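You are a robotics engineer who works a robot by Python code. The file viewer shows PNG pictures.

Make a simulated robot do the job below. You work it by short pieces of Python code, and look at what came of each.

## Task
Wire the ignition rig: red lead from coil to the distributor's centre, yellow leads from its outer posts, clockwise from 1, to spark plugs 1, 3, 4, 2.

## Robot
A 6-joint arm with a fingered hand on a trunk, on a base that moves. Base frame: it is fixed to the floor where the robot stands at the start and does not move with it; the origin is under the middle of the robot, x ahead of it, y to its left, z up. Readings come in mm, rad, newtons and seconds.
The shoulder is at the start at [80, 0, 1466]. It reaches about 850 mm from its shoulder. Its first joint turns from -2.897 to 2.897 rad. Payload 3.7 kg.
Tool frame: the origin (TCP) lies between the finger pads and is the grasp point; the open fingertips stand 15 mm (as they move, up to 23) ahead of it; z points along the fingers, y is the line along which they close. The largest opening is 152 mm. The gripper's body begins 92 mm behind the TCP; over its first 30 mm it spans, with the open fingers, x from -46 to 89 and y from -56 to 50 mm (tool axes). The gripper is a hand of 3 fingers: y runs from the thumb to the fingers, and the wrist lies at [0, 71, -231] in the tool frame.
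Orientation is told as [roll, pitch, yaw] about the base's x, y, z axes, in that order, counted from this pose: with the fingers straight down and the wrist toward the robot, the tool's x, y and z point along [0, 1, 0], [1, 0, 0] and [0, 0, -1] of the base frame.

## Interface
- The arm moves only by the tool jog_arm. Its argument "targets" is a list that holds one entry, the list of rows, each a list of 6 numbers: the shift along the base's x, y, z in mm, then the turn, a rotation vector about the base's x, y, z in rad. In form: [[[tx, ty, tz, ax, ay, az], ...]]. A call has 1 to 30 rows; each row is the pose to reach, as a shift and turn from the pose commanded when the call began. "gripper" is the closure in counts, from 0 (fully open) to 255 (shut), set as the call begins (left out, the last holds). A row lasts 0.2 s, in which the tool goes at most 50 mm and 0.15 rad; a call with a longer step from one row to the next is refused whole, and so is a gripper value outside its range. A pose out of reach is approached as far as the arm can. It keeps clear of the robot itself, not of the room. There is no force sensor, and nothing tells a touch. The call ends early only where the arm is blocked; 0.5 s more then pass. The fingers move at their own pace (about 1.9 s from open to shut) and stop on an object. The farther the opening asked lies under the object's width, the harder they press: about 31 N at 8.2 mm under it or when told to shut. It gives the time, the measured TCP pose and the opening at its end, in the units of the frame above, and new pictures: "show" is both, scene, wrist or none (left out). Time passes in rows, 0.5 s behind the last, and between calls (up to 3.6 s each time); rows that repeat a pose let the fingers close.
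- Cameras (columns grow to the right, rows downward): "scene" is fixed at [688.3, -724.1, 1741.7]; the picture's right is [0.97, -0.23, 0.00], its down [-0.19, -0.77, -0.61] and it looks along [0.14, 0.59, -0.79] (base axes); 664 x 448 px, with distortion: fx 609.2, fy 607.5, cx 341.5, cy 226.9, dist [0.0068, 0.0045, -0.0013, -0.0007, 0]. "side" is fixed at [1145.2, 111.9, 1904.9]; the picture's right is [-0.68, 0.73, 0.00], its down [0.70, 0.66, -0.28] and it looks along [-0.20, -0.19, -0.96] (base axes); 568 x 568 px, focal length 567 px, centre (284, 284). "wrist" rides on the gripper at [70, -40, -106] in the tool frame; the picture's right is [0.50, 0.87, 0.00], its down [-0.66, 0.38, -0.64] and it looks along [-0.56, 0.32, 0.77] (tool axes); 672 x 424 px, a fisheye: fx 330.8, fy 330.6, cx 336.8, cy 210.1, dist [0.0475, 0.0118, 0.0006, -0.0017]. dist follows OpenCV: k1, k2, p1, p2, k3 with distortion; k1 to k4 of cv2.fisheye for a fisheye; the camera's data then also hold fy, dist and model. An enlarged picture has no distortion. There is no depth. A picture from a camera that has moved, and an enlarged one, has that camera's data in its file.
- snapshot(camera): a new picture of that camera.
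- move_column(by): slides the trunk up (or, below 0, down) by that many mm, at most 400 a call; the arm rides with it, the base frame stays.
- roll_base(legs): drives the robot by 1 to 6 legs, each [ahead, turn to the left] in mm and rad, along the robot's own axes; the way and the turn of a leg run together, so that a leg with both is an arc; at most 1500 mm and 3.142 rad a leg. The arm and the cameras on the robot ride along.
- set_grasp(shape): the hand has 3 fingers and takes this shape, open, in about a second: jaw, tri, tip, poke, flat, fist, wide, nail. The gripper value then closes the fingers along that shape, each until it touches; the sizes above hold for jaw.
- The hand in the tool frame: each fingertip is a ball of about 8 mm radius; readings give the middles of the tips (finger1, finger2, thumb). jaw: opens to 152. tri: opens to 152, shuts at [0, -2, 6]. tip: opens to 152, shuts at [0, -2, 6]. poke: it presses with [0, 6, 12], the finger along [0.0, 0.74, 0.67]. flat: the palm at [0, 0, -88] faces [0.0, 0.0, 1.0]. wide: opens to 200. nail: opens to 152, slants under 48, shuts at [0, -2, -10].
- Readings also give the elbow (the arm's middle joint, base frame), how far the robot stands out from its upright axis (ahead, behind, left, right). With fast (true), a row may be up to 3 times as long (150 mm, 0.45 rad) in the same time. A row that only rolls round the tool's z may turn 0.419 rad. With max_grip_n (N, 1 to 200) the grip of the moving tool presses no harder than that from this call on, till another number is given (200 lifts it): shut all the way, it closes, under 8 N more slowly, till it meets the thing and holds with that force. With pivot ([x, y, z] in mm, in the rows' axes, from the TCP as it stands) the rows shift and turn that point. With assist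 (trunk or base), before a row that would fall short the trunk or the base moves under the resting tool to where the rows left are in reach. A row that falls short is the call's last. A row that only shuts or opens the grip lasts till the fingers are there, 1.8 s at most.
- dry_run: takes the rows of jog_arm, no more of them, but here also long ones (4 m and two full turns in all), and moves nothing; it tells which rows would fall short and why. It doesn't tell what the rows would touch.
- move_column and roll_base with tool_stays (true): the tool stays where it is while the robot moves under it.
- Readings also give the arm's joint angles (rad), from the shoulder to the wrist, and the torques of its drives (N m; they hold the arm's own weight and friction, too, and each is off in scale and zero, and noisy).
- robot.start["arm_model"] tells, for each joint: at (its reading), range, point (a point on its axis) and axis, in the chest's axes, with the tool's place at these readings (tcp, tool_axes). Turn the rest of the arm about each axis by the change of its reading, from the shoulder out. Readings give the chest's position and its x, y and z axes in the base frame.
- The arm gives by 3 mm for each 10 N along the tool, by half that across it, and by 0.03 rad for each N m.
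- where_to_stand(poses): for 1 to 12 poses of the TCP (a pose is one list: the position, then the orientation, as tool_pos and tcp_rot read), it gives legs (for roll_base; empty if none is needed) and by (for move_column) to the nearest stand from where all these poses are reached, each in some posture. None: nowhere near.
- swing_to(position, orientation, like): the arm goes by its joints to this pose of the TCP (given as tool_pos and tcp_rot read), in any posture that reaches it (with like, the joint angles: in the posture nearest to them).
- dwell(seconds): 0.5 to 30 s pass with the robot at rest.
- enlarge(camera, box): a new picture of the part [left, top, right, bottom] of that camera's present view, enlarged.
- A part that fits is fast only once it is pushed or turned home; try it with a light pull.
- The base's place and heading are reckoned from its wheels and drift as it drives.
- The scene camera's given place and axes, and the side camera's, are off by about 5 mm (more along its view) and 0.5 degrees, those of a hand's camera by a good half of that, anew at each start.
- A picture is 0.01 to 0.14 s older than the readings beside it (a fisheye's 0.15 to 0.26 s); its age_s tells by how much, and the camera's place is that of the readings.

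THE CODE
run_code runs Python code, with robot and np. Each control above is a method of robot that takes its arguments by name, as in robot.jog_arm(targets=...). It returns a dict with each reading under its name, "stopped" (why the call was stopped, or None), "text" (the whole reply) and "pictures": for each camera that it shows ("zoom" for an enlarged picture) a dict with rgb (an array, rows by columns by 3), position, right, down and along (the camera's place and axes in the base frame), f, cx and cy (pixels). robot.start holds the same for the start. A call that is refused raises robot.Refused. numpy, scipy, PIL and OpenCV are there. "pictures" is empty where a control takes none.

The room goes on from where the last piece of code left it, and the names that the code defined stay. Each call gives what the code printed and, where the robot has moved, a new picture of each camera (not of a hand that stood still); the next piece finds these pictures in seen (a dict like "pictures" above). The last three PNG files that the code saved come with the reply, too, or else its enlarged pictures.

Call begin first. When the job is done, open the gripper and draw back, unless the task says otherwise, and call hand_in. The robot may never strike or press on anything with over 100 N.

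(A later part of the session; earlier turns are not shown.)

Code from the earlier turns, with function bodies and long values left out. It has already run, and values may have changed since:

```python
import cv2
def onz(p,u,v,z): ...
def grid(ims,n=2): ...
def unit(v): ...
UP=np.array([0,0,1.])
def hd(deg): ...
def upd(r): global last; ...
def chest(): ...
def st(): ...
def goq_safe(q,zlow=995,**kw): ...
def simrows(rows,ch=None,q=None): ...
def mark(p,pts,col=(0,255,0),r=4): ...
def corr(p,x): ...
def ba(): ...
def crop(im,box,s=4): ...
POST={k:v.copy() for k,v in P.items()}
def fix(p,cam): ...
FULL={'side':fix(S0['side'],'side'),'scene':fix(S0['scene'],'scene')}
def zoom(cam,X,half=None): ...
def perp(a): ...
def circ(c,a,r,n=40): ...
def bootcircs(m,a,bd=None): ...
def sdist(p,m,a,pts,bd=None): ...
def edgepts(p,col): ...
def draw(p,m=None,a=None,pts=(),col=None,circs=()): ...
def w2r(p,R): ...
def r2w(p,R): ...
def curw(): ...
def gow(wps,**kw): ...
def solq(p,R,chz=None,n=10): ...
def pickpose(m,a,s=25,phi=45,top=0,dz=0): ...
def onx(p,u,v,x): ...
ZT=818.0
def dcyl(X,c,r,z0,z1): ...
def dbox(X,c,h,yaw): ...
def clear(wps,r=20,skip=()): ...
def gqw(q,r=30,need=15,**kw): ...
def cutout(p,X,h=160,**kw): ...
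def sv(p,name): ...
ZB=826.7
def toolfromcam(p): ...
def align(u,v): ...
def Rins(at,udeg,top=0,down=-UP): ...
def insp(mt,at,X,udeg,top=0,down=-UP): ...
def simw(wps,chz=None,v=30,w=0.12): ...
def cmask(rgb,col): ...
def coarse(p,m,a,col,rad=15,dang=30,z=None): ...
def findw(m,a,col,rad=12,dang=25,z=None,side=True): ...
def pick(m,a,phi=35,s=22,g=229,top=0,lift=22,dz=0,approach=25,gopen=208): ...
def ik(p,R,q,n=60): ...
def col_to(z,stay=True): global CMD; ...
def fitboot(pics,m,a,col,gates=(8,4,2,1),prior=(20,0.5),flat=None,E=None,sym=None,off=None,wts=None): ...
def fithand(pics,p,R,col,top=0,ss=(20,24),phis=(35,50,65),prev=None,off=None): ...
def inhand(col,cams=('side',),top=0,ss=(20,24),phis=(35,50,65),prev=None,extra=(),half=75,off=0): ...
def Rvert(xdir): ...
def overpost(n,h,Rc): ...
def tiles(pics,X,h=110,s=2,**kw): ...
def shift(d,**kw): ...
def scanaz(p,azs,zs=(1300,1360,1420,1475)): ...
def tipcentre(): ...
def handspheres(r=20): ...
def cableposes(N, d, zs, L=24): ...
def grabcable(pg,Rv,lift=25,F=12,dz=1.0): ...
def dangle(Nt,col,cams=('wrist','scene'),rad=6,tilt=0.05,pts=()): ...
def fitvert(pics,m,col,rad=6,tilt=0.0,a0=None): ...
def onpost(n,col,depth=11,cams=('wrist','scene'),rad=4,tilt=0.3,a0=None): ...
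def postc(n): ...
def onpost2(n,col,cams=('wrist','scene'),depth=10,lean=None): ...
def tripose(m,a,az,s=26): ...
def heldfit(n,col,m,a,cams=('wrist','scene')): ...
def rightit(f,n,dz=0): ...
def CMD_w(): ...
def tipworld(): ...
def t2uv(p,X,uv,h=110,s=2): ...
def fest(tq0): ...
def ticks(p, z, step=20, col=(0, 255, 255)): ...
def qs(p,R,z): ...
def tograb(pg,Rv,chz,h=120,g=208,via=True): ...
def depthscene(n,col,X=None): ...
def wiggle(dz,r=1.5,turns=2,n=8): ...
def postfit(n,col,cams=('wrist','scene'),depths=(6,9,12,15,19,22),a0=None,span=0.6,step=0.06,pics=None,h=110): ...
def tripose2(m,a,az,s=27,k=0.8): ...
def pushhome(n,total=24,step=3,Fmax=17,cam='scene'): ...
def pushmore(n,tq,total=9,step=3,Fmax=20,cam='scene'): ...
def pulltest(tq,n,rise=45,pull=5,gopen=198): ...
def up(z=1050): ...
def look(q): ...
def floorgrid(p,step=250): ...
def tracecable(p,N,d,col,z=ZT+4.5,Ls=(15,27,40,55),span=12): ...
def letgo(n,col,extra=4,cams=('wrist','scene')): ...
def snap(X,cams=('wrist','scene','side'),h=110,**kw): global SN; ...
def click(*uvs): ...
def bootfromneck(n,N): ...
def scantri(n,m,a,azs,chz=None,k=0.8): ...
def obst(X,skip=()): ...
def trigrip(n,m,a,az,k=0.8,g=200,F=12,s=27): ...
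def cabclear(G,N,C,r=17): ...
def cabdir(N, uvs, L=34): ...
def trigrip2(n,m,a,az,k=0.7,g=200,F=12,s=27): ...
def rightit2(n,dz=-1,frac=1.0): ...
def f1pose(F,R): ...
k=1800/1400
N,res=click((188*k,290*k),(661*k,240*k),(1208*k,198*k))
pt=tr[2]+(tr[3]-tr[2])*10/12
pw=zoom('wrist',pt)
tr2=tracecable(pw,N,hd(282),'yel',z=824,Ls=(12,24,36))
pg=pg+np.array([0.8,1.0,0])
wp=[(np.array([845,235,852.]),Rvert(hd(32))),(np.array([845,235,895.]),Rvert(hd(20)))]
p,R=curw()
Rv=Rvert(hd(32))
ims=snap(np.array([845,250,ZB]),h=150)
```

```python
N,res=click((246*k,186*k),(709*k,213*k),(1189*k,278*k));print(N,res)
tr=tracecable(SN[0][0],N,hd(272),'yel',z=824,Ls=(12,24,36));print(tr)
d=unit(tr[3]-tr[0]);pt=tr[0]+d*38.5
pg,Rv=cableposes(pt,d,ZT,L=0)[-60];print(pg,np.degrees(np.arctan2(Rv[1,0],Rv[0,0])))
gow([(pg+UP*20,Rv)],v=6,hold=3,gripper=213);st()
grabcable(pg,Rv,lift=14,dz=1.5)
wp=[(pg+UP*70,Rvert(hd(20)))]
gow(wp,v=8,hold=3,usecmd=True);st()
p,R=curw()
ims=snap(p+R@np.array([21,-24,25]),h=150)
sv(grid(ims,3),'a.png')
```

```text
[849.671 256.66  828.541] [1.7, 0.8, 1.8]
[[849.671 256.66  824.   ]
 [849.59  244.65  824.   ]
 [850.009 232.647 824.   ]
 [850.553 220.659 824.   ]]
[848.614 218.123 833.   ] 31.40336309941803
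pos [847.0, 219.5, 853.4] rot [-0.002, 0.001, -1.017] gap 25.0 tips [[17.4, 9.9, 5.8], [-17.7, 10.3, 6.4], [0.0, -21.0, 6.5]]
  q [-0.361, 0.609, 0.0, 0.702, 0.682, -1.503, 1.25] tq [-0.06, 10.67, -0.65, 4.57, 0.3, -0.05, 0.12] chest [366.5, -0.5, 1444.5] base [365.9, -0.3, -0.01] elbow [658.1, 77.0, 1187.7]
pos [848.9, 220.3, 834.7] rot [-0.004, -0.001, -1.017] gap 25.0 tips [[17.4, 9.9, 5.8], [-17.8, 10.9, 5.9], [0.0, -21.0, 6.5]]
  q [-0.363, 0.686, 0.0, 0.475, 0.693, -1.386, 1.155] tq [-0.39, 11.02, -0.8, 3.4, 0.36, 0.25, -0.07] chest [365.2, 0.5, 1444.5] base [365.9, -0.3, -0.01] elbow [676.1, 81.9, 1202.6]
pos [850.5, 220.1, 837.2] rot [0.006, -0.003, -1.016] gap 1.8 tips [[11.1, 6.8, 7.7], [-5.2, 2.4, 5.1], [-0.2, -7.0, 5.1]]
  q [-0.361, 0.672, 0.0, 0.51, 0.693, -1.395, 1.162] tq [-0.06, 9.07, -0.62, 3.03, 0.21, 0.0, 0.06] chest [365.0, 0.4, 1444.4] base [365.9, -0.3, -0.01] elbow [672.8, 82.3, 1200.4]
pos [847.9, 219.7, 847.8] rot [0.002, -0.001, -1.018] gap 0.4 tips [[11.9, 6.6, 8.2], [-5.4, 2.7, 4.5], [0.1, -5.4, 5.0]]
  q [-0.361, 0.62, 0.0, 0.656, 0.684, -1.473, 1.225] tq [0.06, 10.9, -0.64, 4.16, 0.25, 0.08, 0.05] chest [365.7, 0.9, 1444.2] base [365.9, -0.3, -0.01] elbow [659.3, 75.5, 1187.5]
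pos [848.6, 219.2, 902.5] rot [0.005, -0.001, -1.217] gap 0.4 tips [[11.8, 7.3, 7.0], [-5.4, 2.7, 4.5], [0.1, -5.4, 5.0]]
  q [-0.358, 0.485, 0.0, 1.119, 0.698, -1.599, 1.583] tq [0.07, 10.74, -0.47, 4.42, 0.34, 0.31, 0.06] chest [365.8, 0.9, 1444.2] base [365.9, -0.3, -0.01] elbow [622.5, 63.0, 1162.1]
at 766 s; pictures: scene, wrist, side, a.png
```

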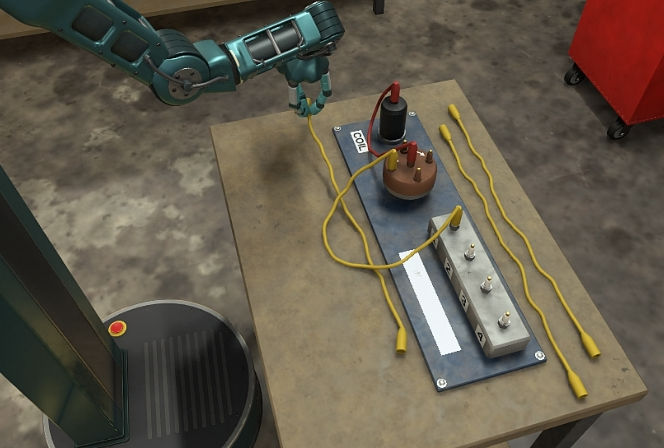

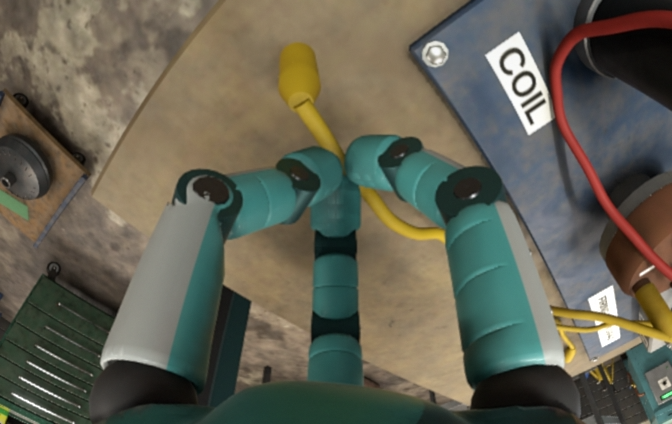

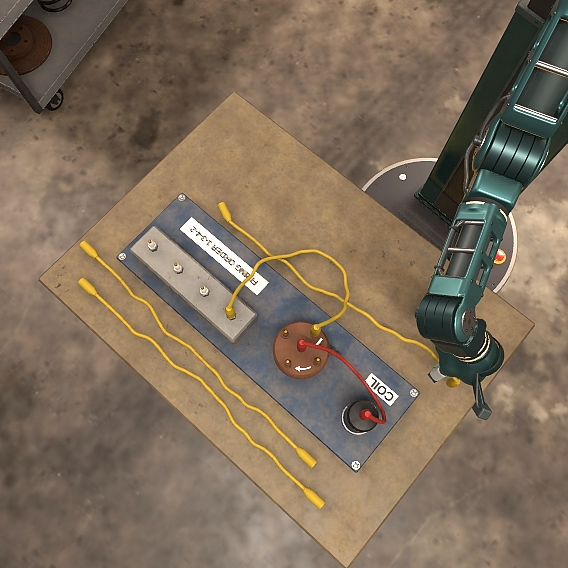

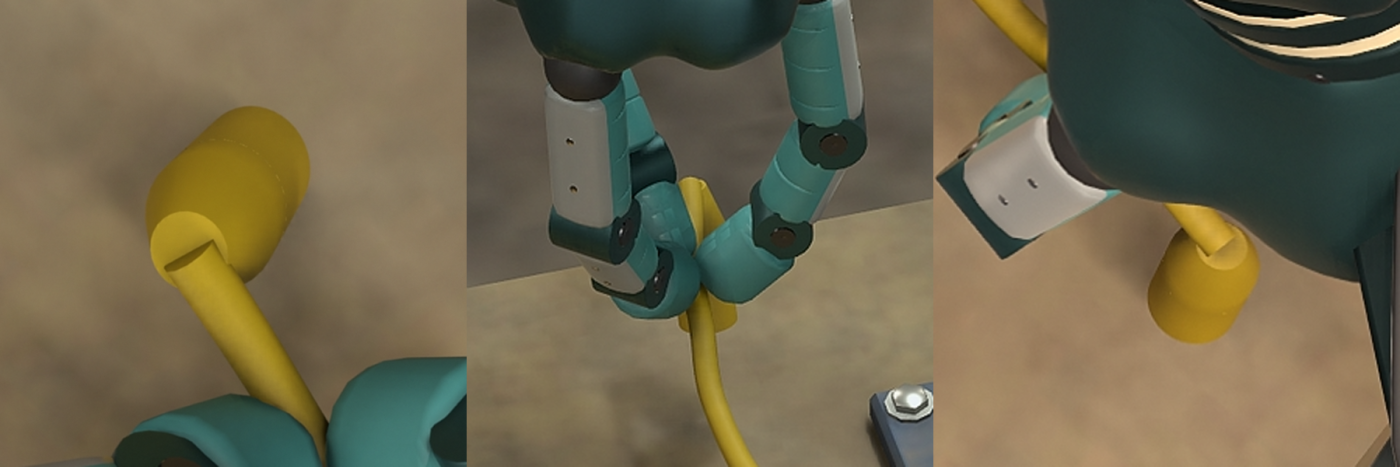

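```python
Nn,res=click((188*k,248*k),(693*k,184*k),(1222*k,248*k));p,R=curw();Nt=R.T@(Nn-p);print(Nn,res,Nt)
Rc=Rvert(hd(300))
H=overpost('p2',16,Rc);print(H[0])
wp=[(np.array([860,190,965.]),Rvert(hd(350))),(np.array([900,130,1010.]),Rvert(hd(322))),(H[0]+UP*14,Rc),H]
print(simw(wp),qs(overpost('p2',-14,Rc)[0],Rc,chest()[0][2]),clear([overpost('p2',-14,Rc)],10),clear([overpost('p2',-14,Rc)],23))
gow(wp,v=10,w=0.08,hold=2,usecmd=True);upd(robot.dwell(seconds=4));st()
Nt1,N,f,ims=dangle(Nt,'yel',cams=('wrist','scene','side'),pts=[POST['p2']])
print(f[0]-POST['p2'])
sv(grid(ims,3),'a.png')
```

```text
[859.13  255.231 891.476] [0.7, 0.6, 0.9] [ 22.306 -30.162  11.105]
[967.906  55.976 998.357]
((True, 0.3079630493107137, array([-0.057,  0.536,  0.   ,  1.399,  0.312, -1.307,  2.68 ])), [(36.8, 'p1'), (41.1, 'c'), (57.7, 'p2')]) [] [(18.1, 'p1'), (30.4, 'c'), (31.8, 'p2')] [(7.6, 'p1'), (25.1, 'c'), (28.7, 'p2')]
pos [967.9, 58.9, 998.7] rot [0.001, -0.002, -2.61] gap 0.3 tips [[12.3, 6.2, 7.8], [-3.7, 2.8, 5.5], [0.1, -5.4, 5.0]]
  q [-0.063, 0.538, 0.0, 1.398, 0.311, -1.311, 2.679] tq [-0.09, 11.27, -0.6, 5.07, -0.03, 0.83, 0.04] chest [365.7, 0.8, 1444.2] base [365.9, -0.3, -0.01] elbow [651.7, 8.8, 1169.4]
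mouth [1001.999   53.552  947.855] axis [ 0.012  0.008 -1.   ] inl [64, 77, 83] Nt [ 21.857 -27.156   8.861]
[-3.181  1.812 19.103]
at 780 s; pictures: scene, wrist, side, a.png
```

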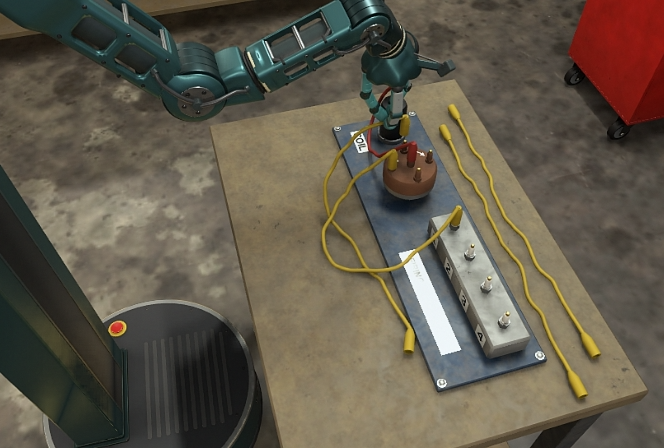

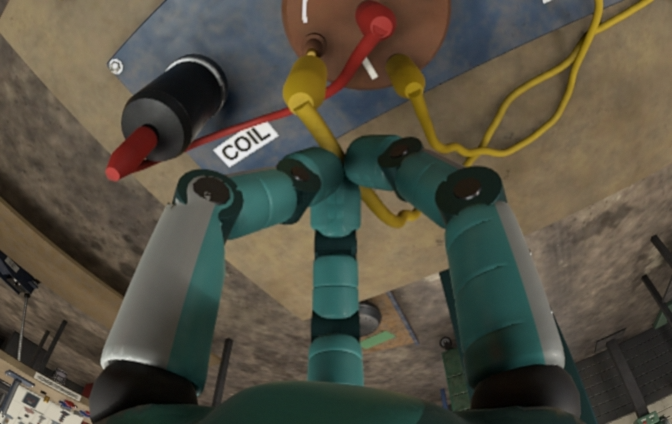

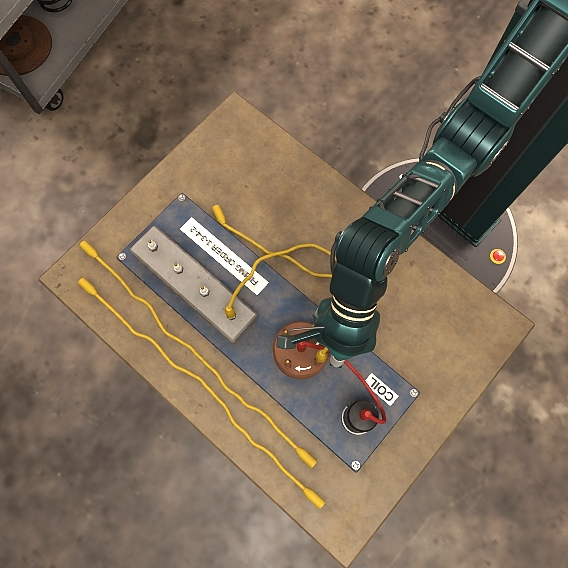

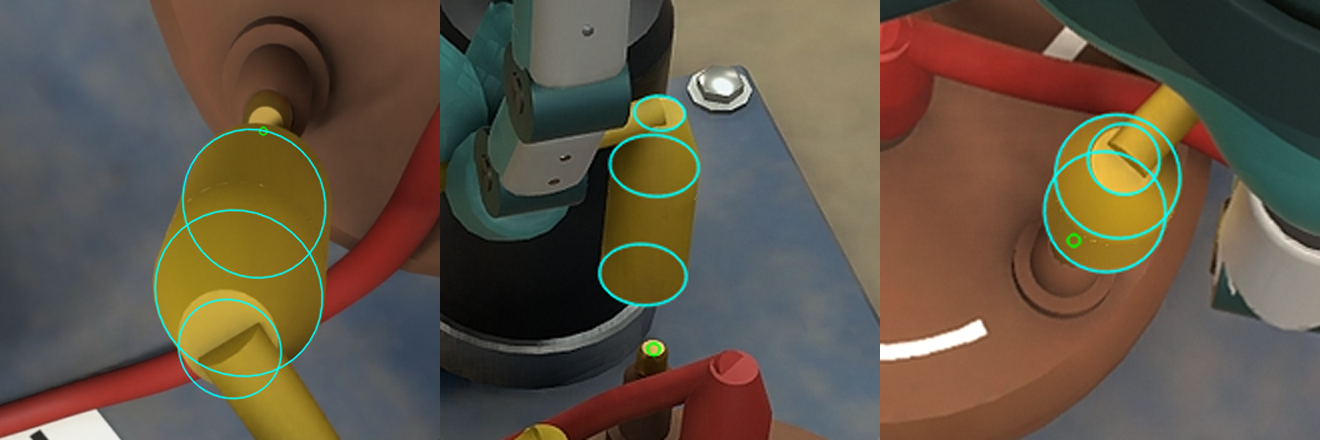

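```python
for uv in ((323,200),(328,222),(345,238),(409,332)):
    X=onz(FULL['scene'],*uv,822);print(X,np.degrees(np.arctan2(*(X-POST['p2'])[[1,0]]))%360)
shift([3.0,-1.5,-12],v=2,hold=2);upd(robot.dwell(seconds=4));st()
Nt1,N,f,ims=dangle(Nt1,'yel',cams=('wrist','scene','side'),pts=[POST['p2']],rad=4)
Nt2,N2,f2,ims2=dangle(Nt1,'yel',cams=('scene','side'),pts=[POST['p2']],rad=4) if False else (None,)*4
print(f[0]-POST['p2'])
pz=zoom('scene',np.array([880,0,880.]),half=80)
sv(grid(ims+[cv2.resize(pz['rgb'],(440,440))],2),'a.png')
```

```text
[839.746  33.814 822.   ] 186.18421654692065
[836.819 -22.274 822.   ] 203.73089310510113
[859.187 -67.111 822.   ] 219.14862458586697
[ 915.912 -284.113  822.   ] 255.11521518803048
pos [970.9, 55.5, 986.0] rot [0.001, -0.002, -2.61] gap 0.3 tips [[12.3, 6.2, 7.8], [-3.7, 2.8, 5.5], [0.1, -5.4, 5.0]]
  q [-0.058, 0.538, 0.0, 1.349, 0.318, -1.265, 2.658] tq [-0.12, 11.09, -0.4, 4.95, -0.04, 0.82, 0.02] chest [365.7, 0.9, 1444.2] base [365.9, -0.3, -0.01] elbow [651.9, 10.2, 1167.5]
mouth [1004.84    51.438  935.058] axis [ 0.004  0.001 -1.   ] inl [107, 66, 84] Nt [ 23.009 -27.565   8.298]
[-0.339 -0.302  6.307]
at 786 s; pictures: scene, wrist, side, a.png
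```

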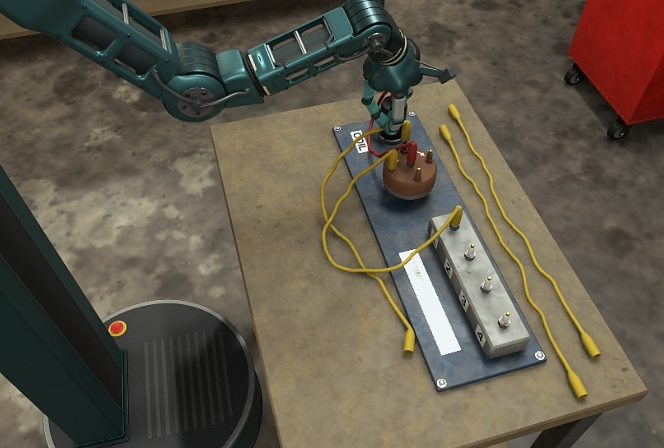

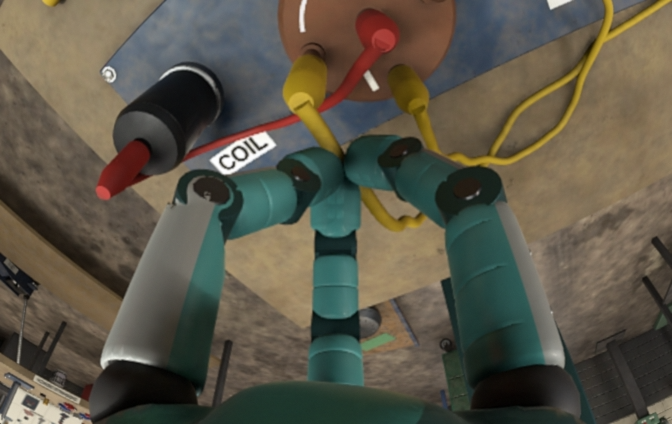

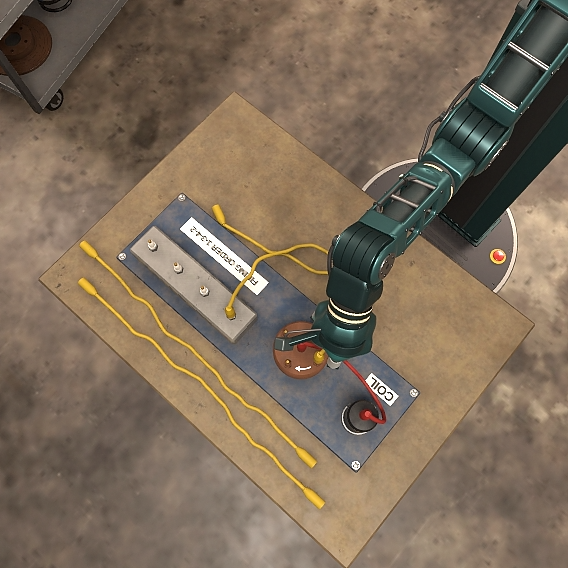

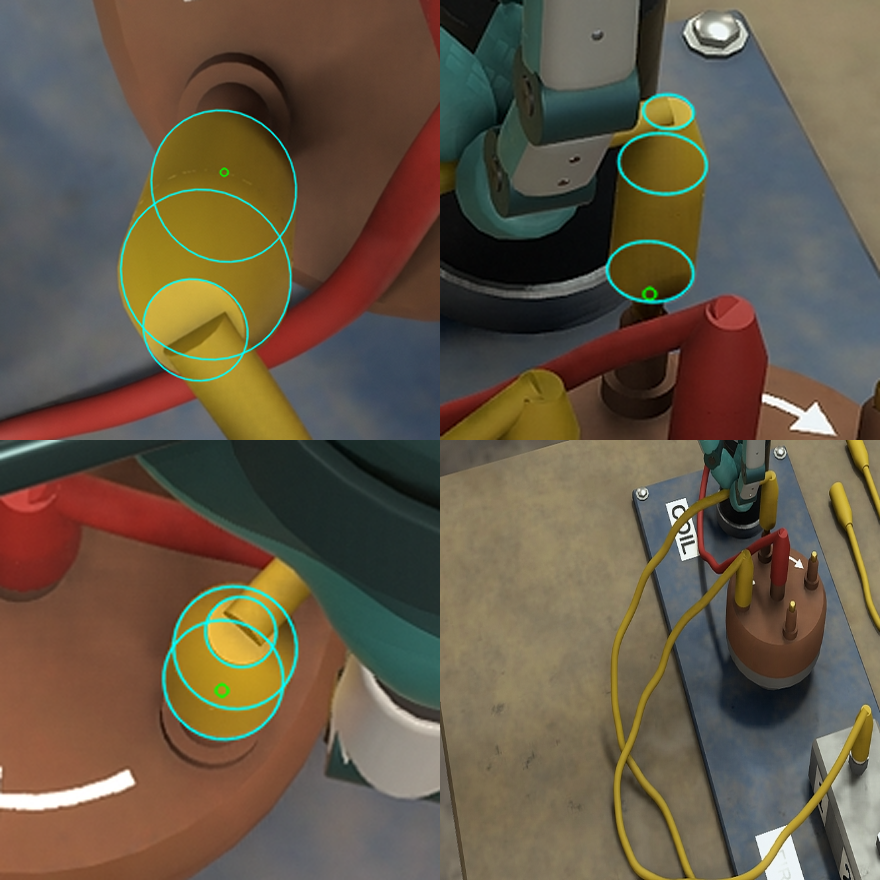

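```python
Hp=CMD_w()
wp=[(Hp[0]+UP*25,Hp[1]),(np.array([900,150,1000.]),Rvert(hd(330))),(np.array([860,240,930.]),Rvert(hd(10))),(np.array([862,298,900.]),Rvert(hd(15)))]
Rc=Rvert(hd(292));Nt=Nt1
H=overpost('p2',16,Rc)
wp2=[(np.array([890,255,985.]),Rvert(hd(350))),(np.array([935,170,1035.]),Rvert(hd(315))),(H[0]+UP*24,Rc),H]
print(simw(wp+wp2))
gow(wp,v=12,w=0.09,hold=2,usecmd=True)
a1=zoom('scene',np.array([880,-50,850.]),half=140)['rgb']
gow(wp2,v=10,w=0.08,hold=2,usecmd=True);upd(robot.dwell(seconds=4));st()
a2=zoom('scene',np.array([880,-50,850.]),half=140)['rgb']
Nt1,N,f,ims=dangle(Nt,'yel',cams=('wrist','scene','side'),pts=[POST['p2']])
print(f[0]-POST['p2'])
sv(grid(ims+[a1,a2],3),'a.png')
```

```text
((True, 0.14446657426025844, array([-0.091,  0.533,  0.   ,  1.393,  0.204, -1.257,  2.841])), [(37.6, 'p1'), (42.1, 'c'), (54.8, 'p2')])
pos [969.0, 64.1, 996.7] rot [0.003, -0.005, -2.752] gap 0.2 tips [[12.2, 6.5, 8.1], [-4.2, 2.1, 5.5], [0.1, -5.4, 5.0]]
  q [-0.096, 0.531, 0.0, 1.4, 0.202, -1.265, 2.84] tq [-0.28, 10.96, -0.77, 5.16, -0.1, 0.93, 0.07] chest [365.7, 0.9, 1444.2] base [365.9, -0.3, -0.01] elbow [646.1, 15.2, 1167.6]
mouth [1002.308   53.334  946.92 ] axis [ 0.016 -0.01  -1.   ] inl [75, 80, 8] Nt [ 22.559 -27.176   7.668]
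[-2.872  1.594 18.169]
at 806 s; pictures: scene, wrist, side, a.png
```

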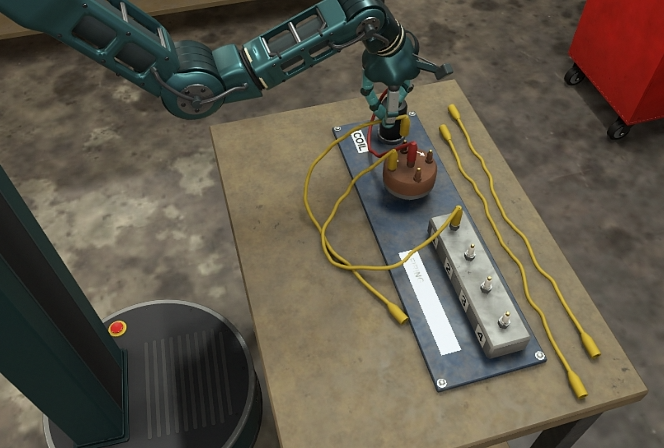

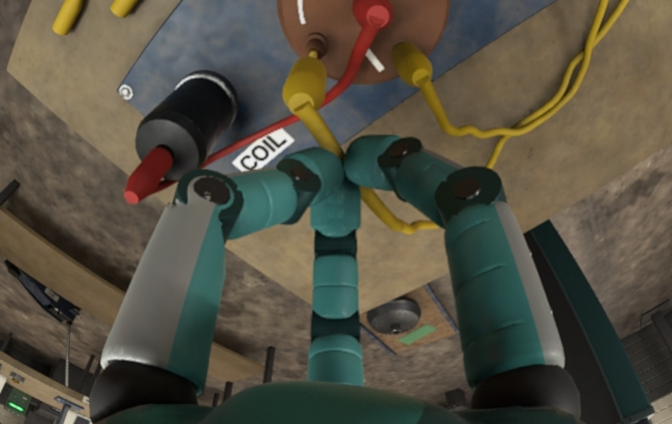

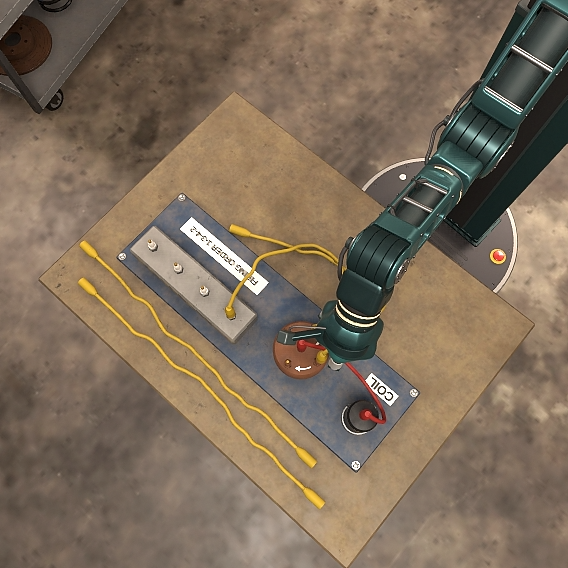

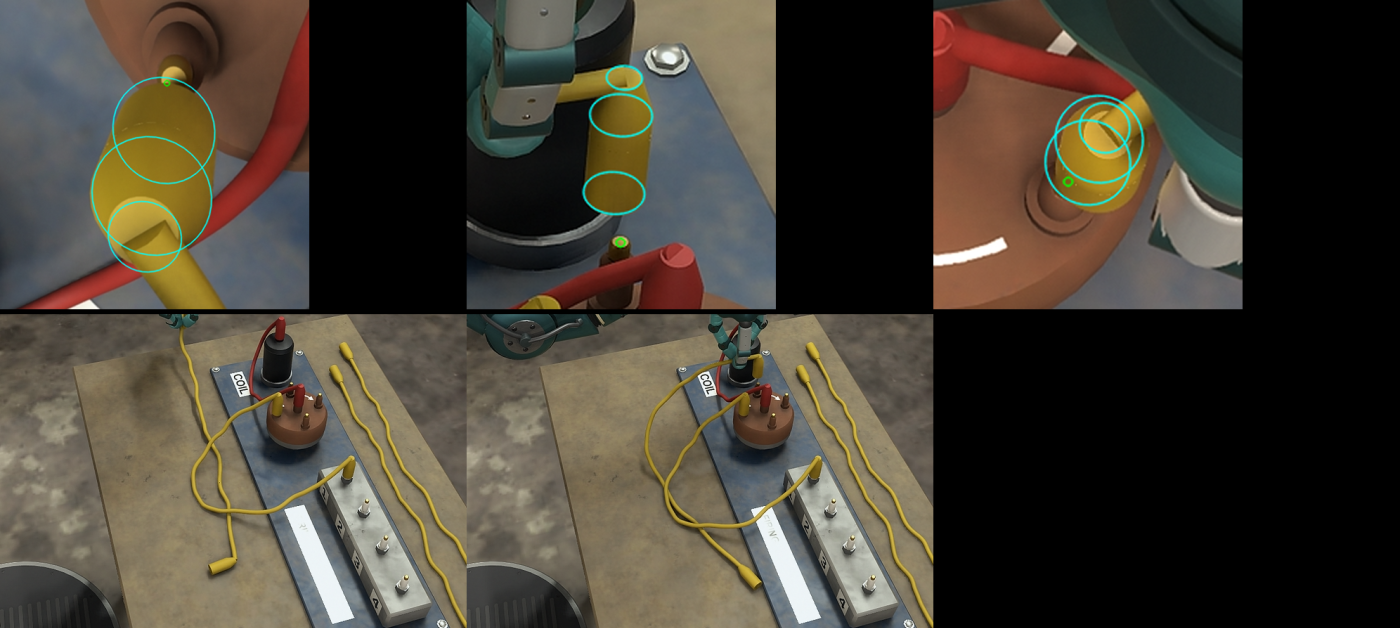

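```python
shift([2.8,-1.8,-12],v=2,hold=2);upd(robot.dwell(seconds=5));st()
Nt1,N,f,ims=dangle(Nt1,'yel',cams=('wrist','scene','side'),pts=[POST['p2']],rad=4)
print(f[0]-POST['p2'])
sv(grid(ims,3),'a.png')
```

```text
pos [972.9, 61.8, 981.5] rot [0.003, -0.005, -2.752] gap 0.2 tips [[12.2, 6.5, 8.1], [-4.2, 2.1, 5.5], [0.1, -5.4, 5.0]]
  q [-0.091, 0.534, 0.0, 1.344, 0.211, -1.215, 2.824] tq [0.15, 11.25, -0.49, 4.95, -0.1, 0.86, 0.02] chest [365.7, 0.9, 1444.2] base [365.9, -0.3, -0.01] elbow [648.5, 14.8, 1168.3]
mouth [1005.846   51.366  930.506] axis [ 0.013 -0.027 -1.   ] inl [101, 44, 44] Nt [ 21.449 -27.567   9.839]
[ 0.666 -0.374  1.754]
at 814 s; pictures: scene, wrist, side, a.png
```

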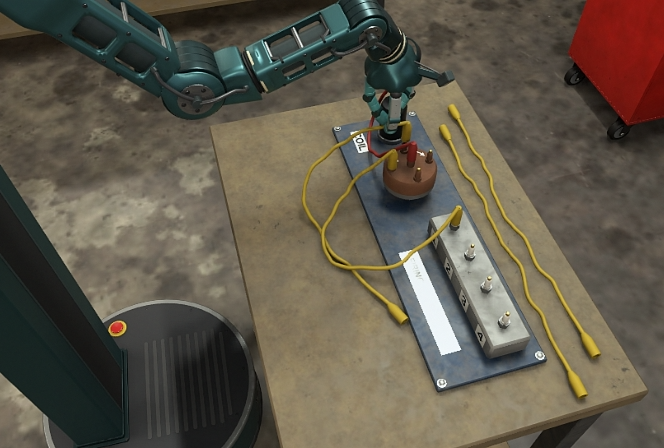

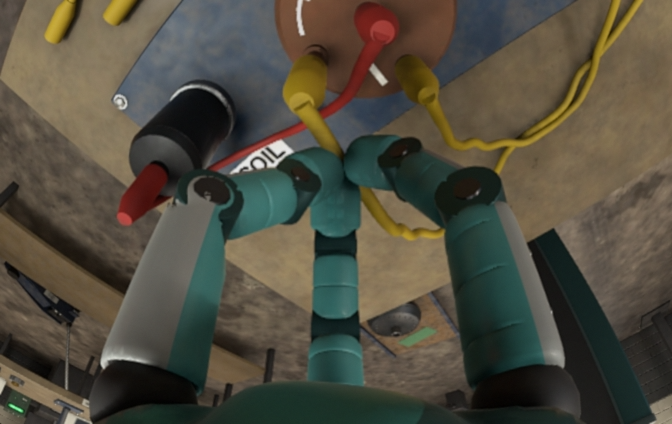

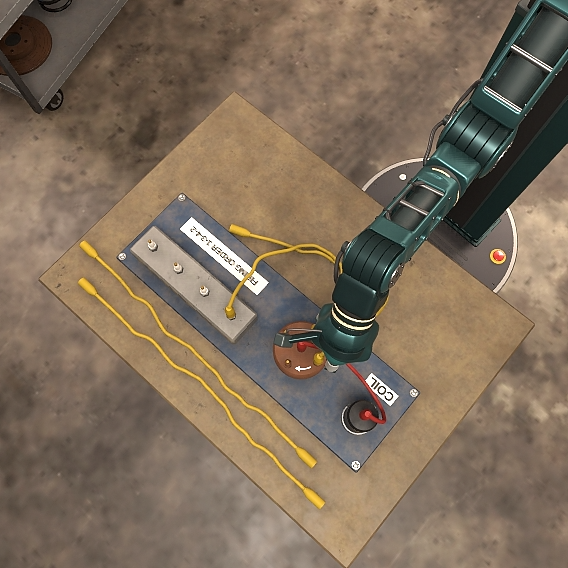

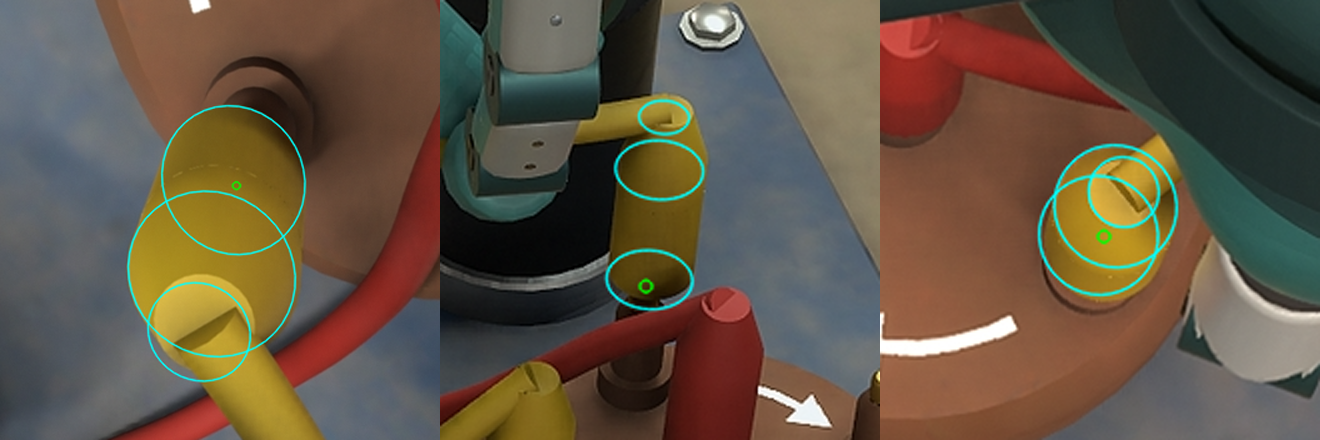

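```python
shift([-1.0,-0.4,0],v=1,hold=2);upd(robot.dwell(seconds=2))
ims=[]
for dz in (-7,-5,-4):
    shift([0,0,dz],v=1,hold=2);st()
    ims+=snap(POST['p2']+UP*12,h=100,pts=[POST['p2']])
print(depthscene('p2','yel')[:2])
sv(grid(ims,3),'a.png')
```

```text
pos [972.6, 62.0, 975.6] rot [0.001, -0.005, -2.752] gap 0.2 tips [[12.2, 6.5, 8.1], [-4.2, 2.1, 5.5], [0.1, -5.4, 5.0]]
  q [-0.091, 0.529, 0.0, 1.323, 0.213, -1.19, 2.819] tq [-0.1, 11.52, -0.64, 5.25, -0.11, 0.82, 0.06] chest [365.8, 0.9, 1444.2] base [365.9, -0.3, -0.01] elbow [649.7, 17.9, 1167.4]
pos [971.5, 61.3, 971.5] rot [0.003, -0.004, -2.752] gap 0.2 tips [[12.2, 6.5, 8.1], [-4.2, 2.1, 5.5], [0.1, -5.4, 5.0]]
  q [-0.091, 0.524, 0.0, 1.314, 0.215, -1.176, 2.813] tq [0.26, 10.75, -0.5, 5.16, -0.11, 0.85, 0.05] chest [365.7, 0.9, 1444.2] base [365.9, -0.3, -0.01] elbow [645.6, 18.1, 1166.5]
pos [972.0, 61.3, 967.0] rot [0.003, -0.004, -2.752] gap 0.2 tips [[11.6, 7.3, 7.9], [-4.2, 2.1, 5.5], [0.1, -5.4, 5.0]]
  q [-0.091, 0.522, 0.0, 1.304, 0.215, -1.164, 2.812] tq [0.2, 10.51, -0.46, 5.14, -0.08, 0.76, 0.05] chest [365.6, 0.9, 1444.2] base [365.9, -0.3, -0.01] elbow [645.6, 18.1, 1166.5]
(np.float64(12.0), 0)
at 822 s; pictures: scene, wrist, side, a.png
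```

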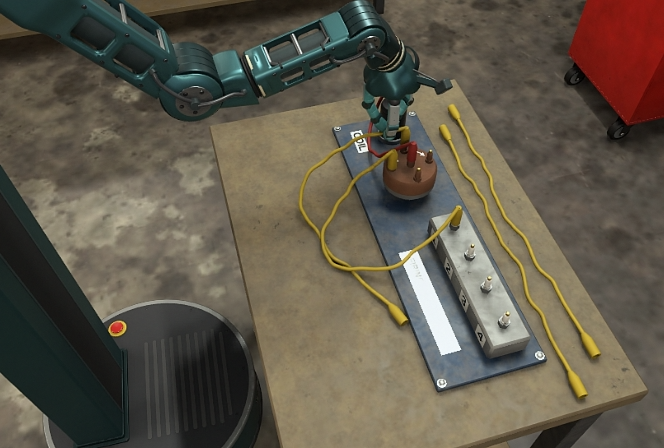

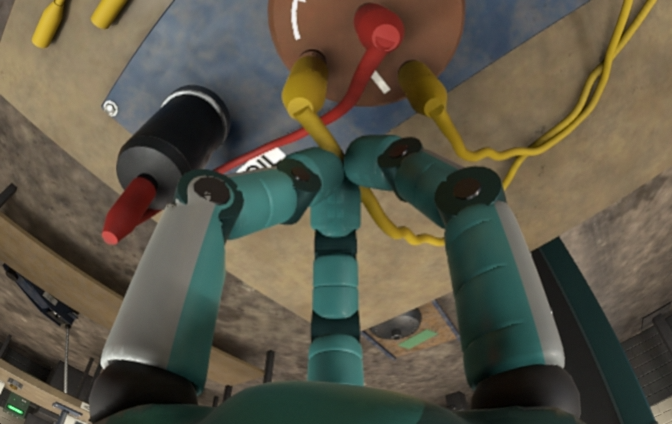

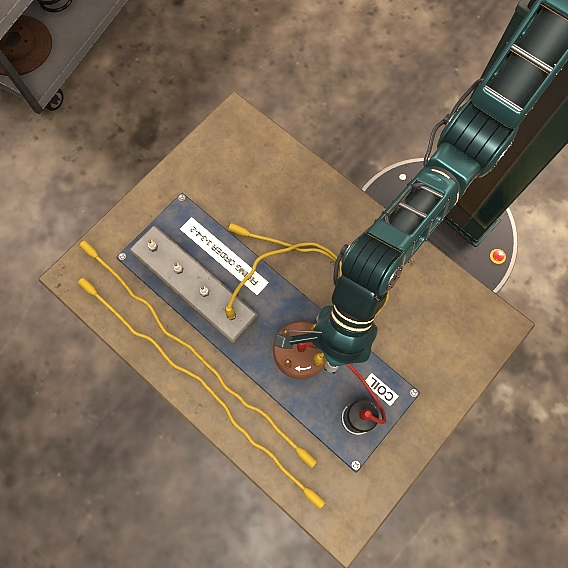

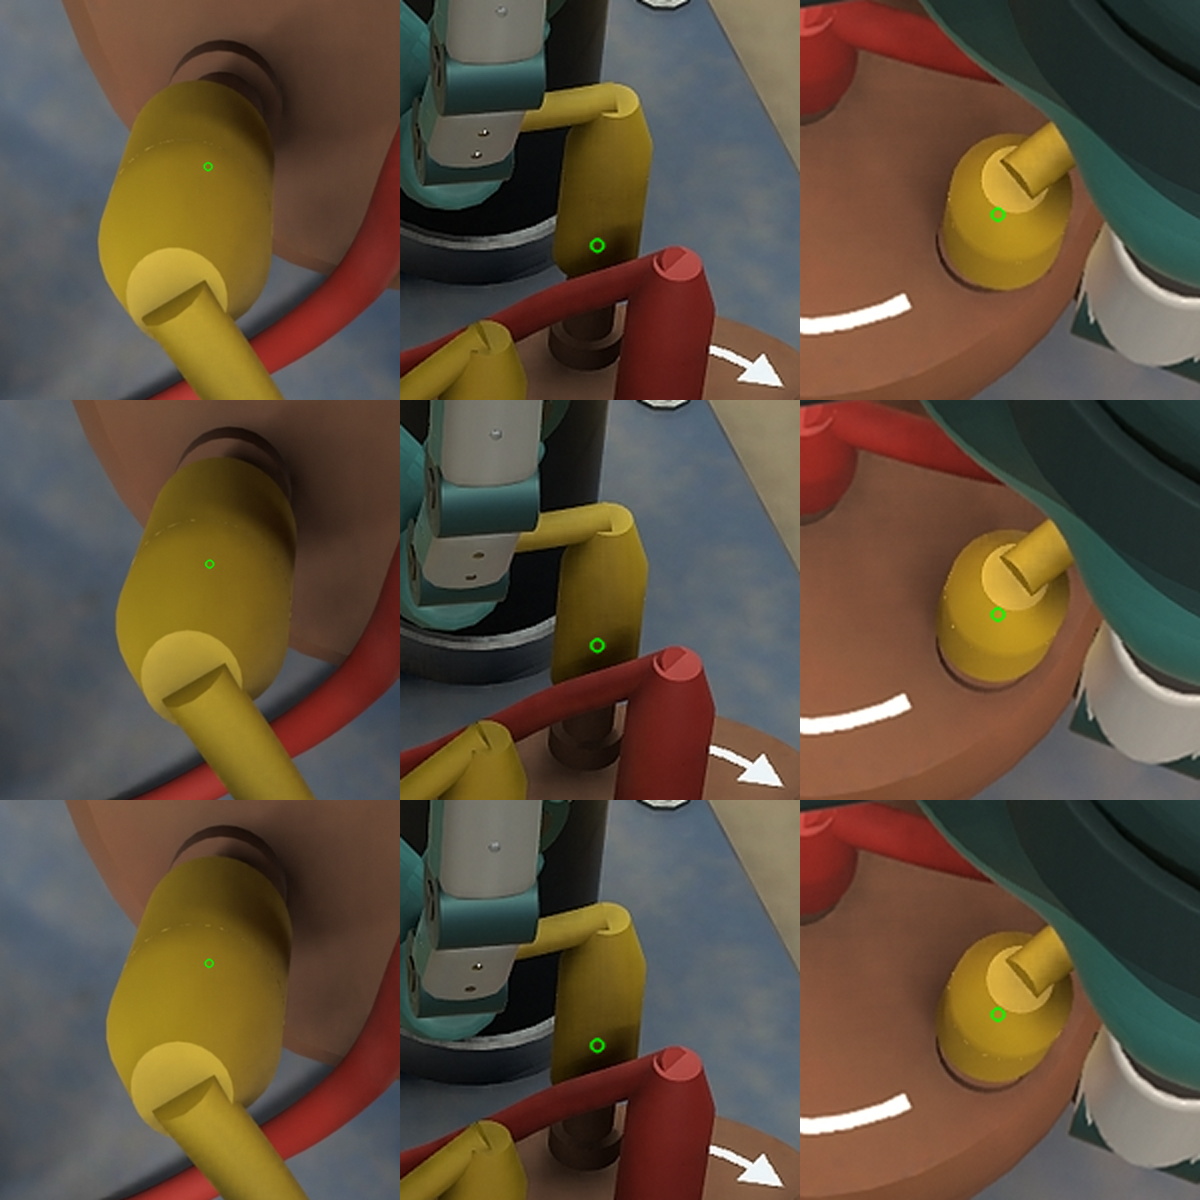

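```python
def circlepush(dz=4,r=1.2,off=(0,0)):
    p,R=CMD_w();wp=[]
    for i,t in enumerate(np.linspace(0,2*np.pi,9)[1:]):
        wp.append((p+np.array([*off,0])*(i+1)/8+np.array([np.cos(t),np.sin(t),0])*r*(i<7)-UP*(dz*(i+1)/8),R))
    gow(wp,v=2,usecmd=True,hold=2)
circlepush(3,1.2,(1.0,-0.7));st()
i1=snap(POST['p2']+UP*12,h=110,pts=[POST['p2']])
shift([0,0,0],gripper=212,hold=4)
shift([0,0,34],v=5,hold=2);upd(robot.dwell(seconds=1));st()
ims=snap(POST['p2']+UP*15,h=110,pts=[POST['p2']])
sv(grid(ims+i1,3),'a.png')
```

```text
pos [972.8, 62.7, 964.8] rot [0.003, -0.004, -2.752] gap 0.2 tips [[11.6, 7.3, 7.9], [-4.2, 2.1, 5.5], [0.1, -5.4, 5.0]]
  q [-0.091, 0.524, 0.0, 1.29, 0.216, -1.152, 2.808] tq [-0.13, 10.19, -0.47, 4.96, -0.13, 0.78, 0.05] chest [365.4, 0.8, 1444.2] base [365.9, -0.3, -0.01] elbow [645.2, 16.6, 1170.4]
pos [972.9, 61.9, 996.8] rot [0.003, -0.005, -2.752] gap 27.2 tips [[18.9, 11.6, 6.4], [-18.2, 10.8, 6.5], [0.1, -20.6, 5.6]]
  q [-0.091, 0.541, 0.0, 1.384, 0.208, -1.264, 2.833] tq [0.13, 11.0, -0.64, 5.17, -0.07, 0.9, 0.09] chest [365.7, 0.8, 1444.2] base [365.9, -0.3, -0.01] elbow [650.3, 13.9, 1167.9]
at 829 s; pictures: scene, wrist, side, a.png
```

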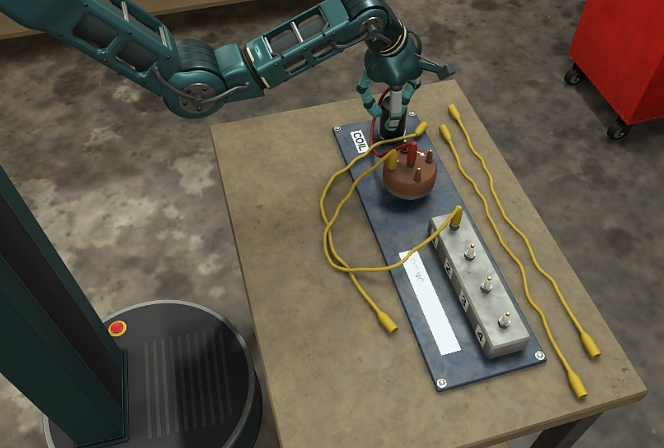

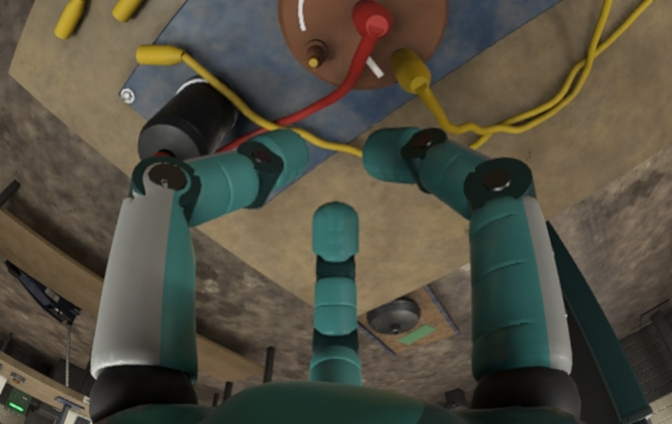

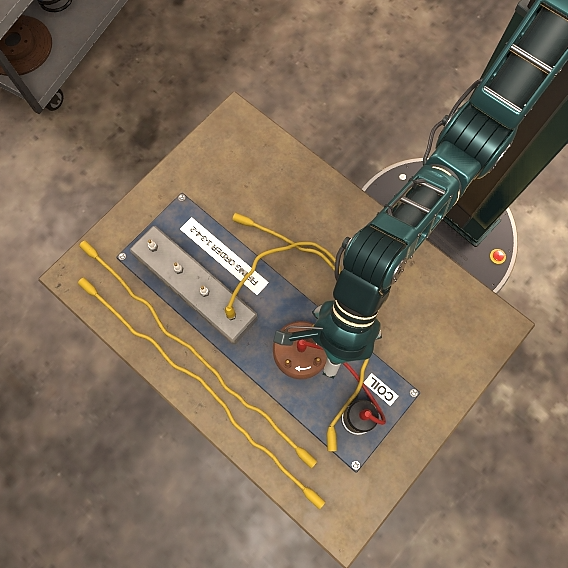

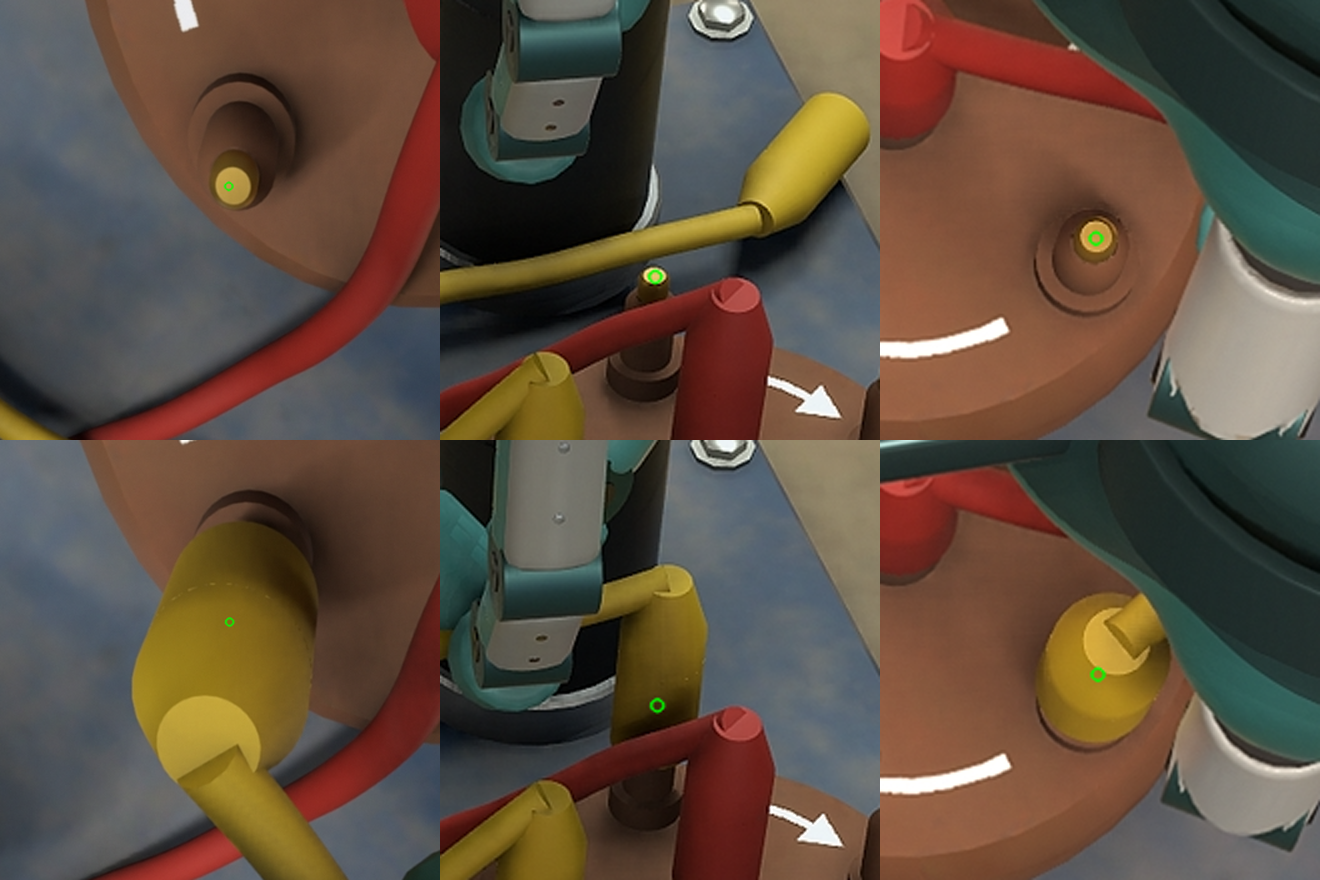

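```python
shift([-60,-60,90],v=15,hold=2);st()
X=np.array([1040,120,850.])
pa=zoom('scene',X,half=70);pb=zoom('side',X,half=70)
sv(np.hstack([cv2.resize(pa['rgb'],(700,700)),cv2.resize(pb['rgb'],(700,700))]),'a.png')
print(pa['rgb'].shape,pb['rgb'].shape)
for n in ('coil','c','p1','s1'): print(n,depthscene(n,'red' if n in('coil','c') else 'yel')[:2])
```

```text
pos [913.5, 0.8, 1088.6] rot [0.003, -0.004, -2.75] gap 27.2 tips [[18.9, 11.6, 6.4], [-18.2, 10.8, 6.5], [0.1, -20.6, 5.6]]
  q [0.049, 0.496, 0.0, 1.85, 0.284, -1.696, 2.82] tq [0.11, 10.36, -0.53, 4.21, -0.08, 0.79, 0.09] chest [365.6, 0.7, 1444.2] base [365.9, -0.3, -0.01] elbow [637.2, -11.9, 1159.1]
(447, 664, 3) (568, 568, 3)
coil (np.float64(21.5), 0)
c (np.float64(21.5), 0)
p1 (np.float64(22.5), 0)
s1 (np.float64(21.5), 0)
at 831 s; pictures: scene, wrist, side, a.png
```

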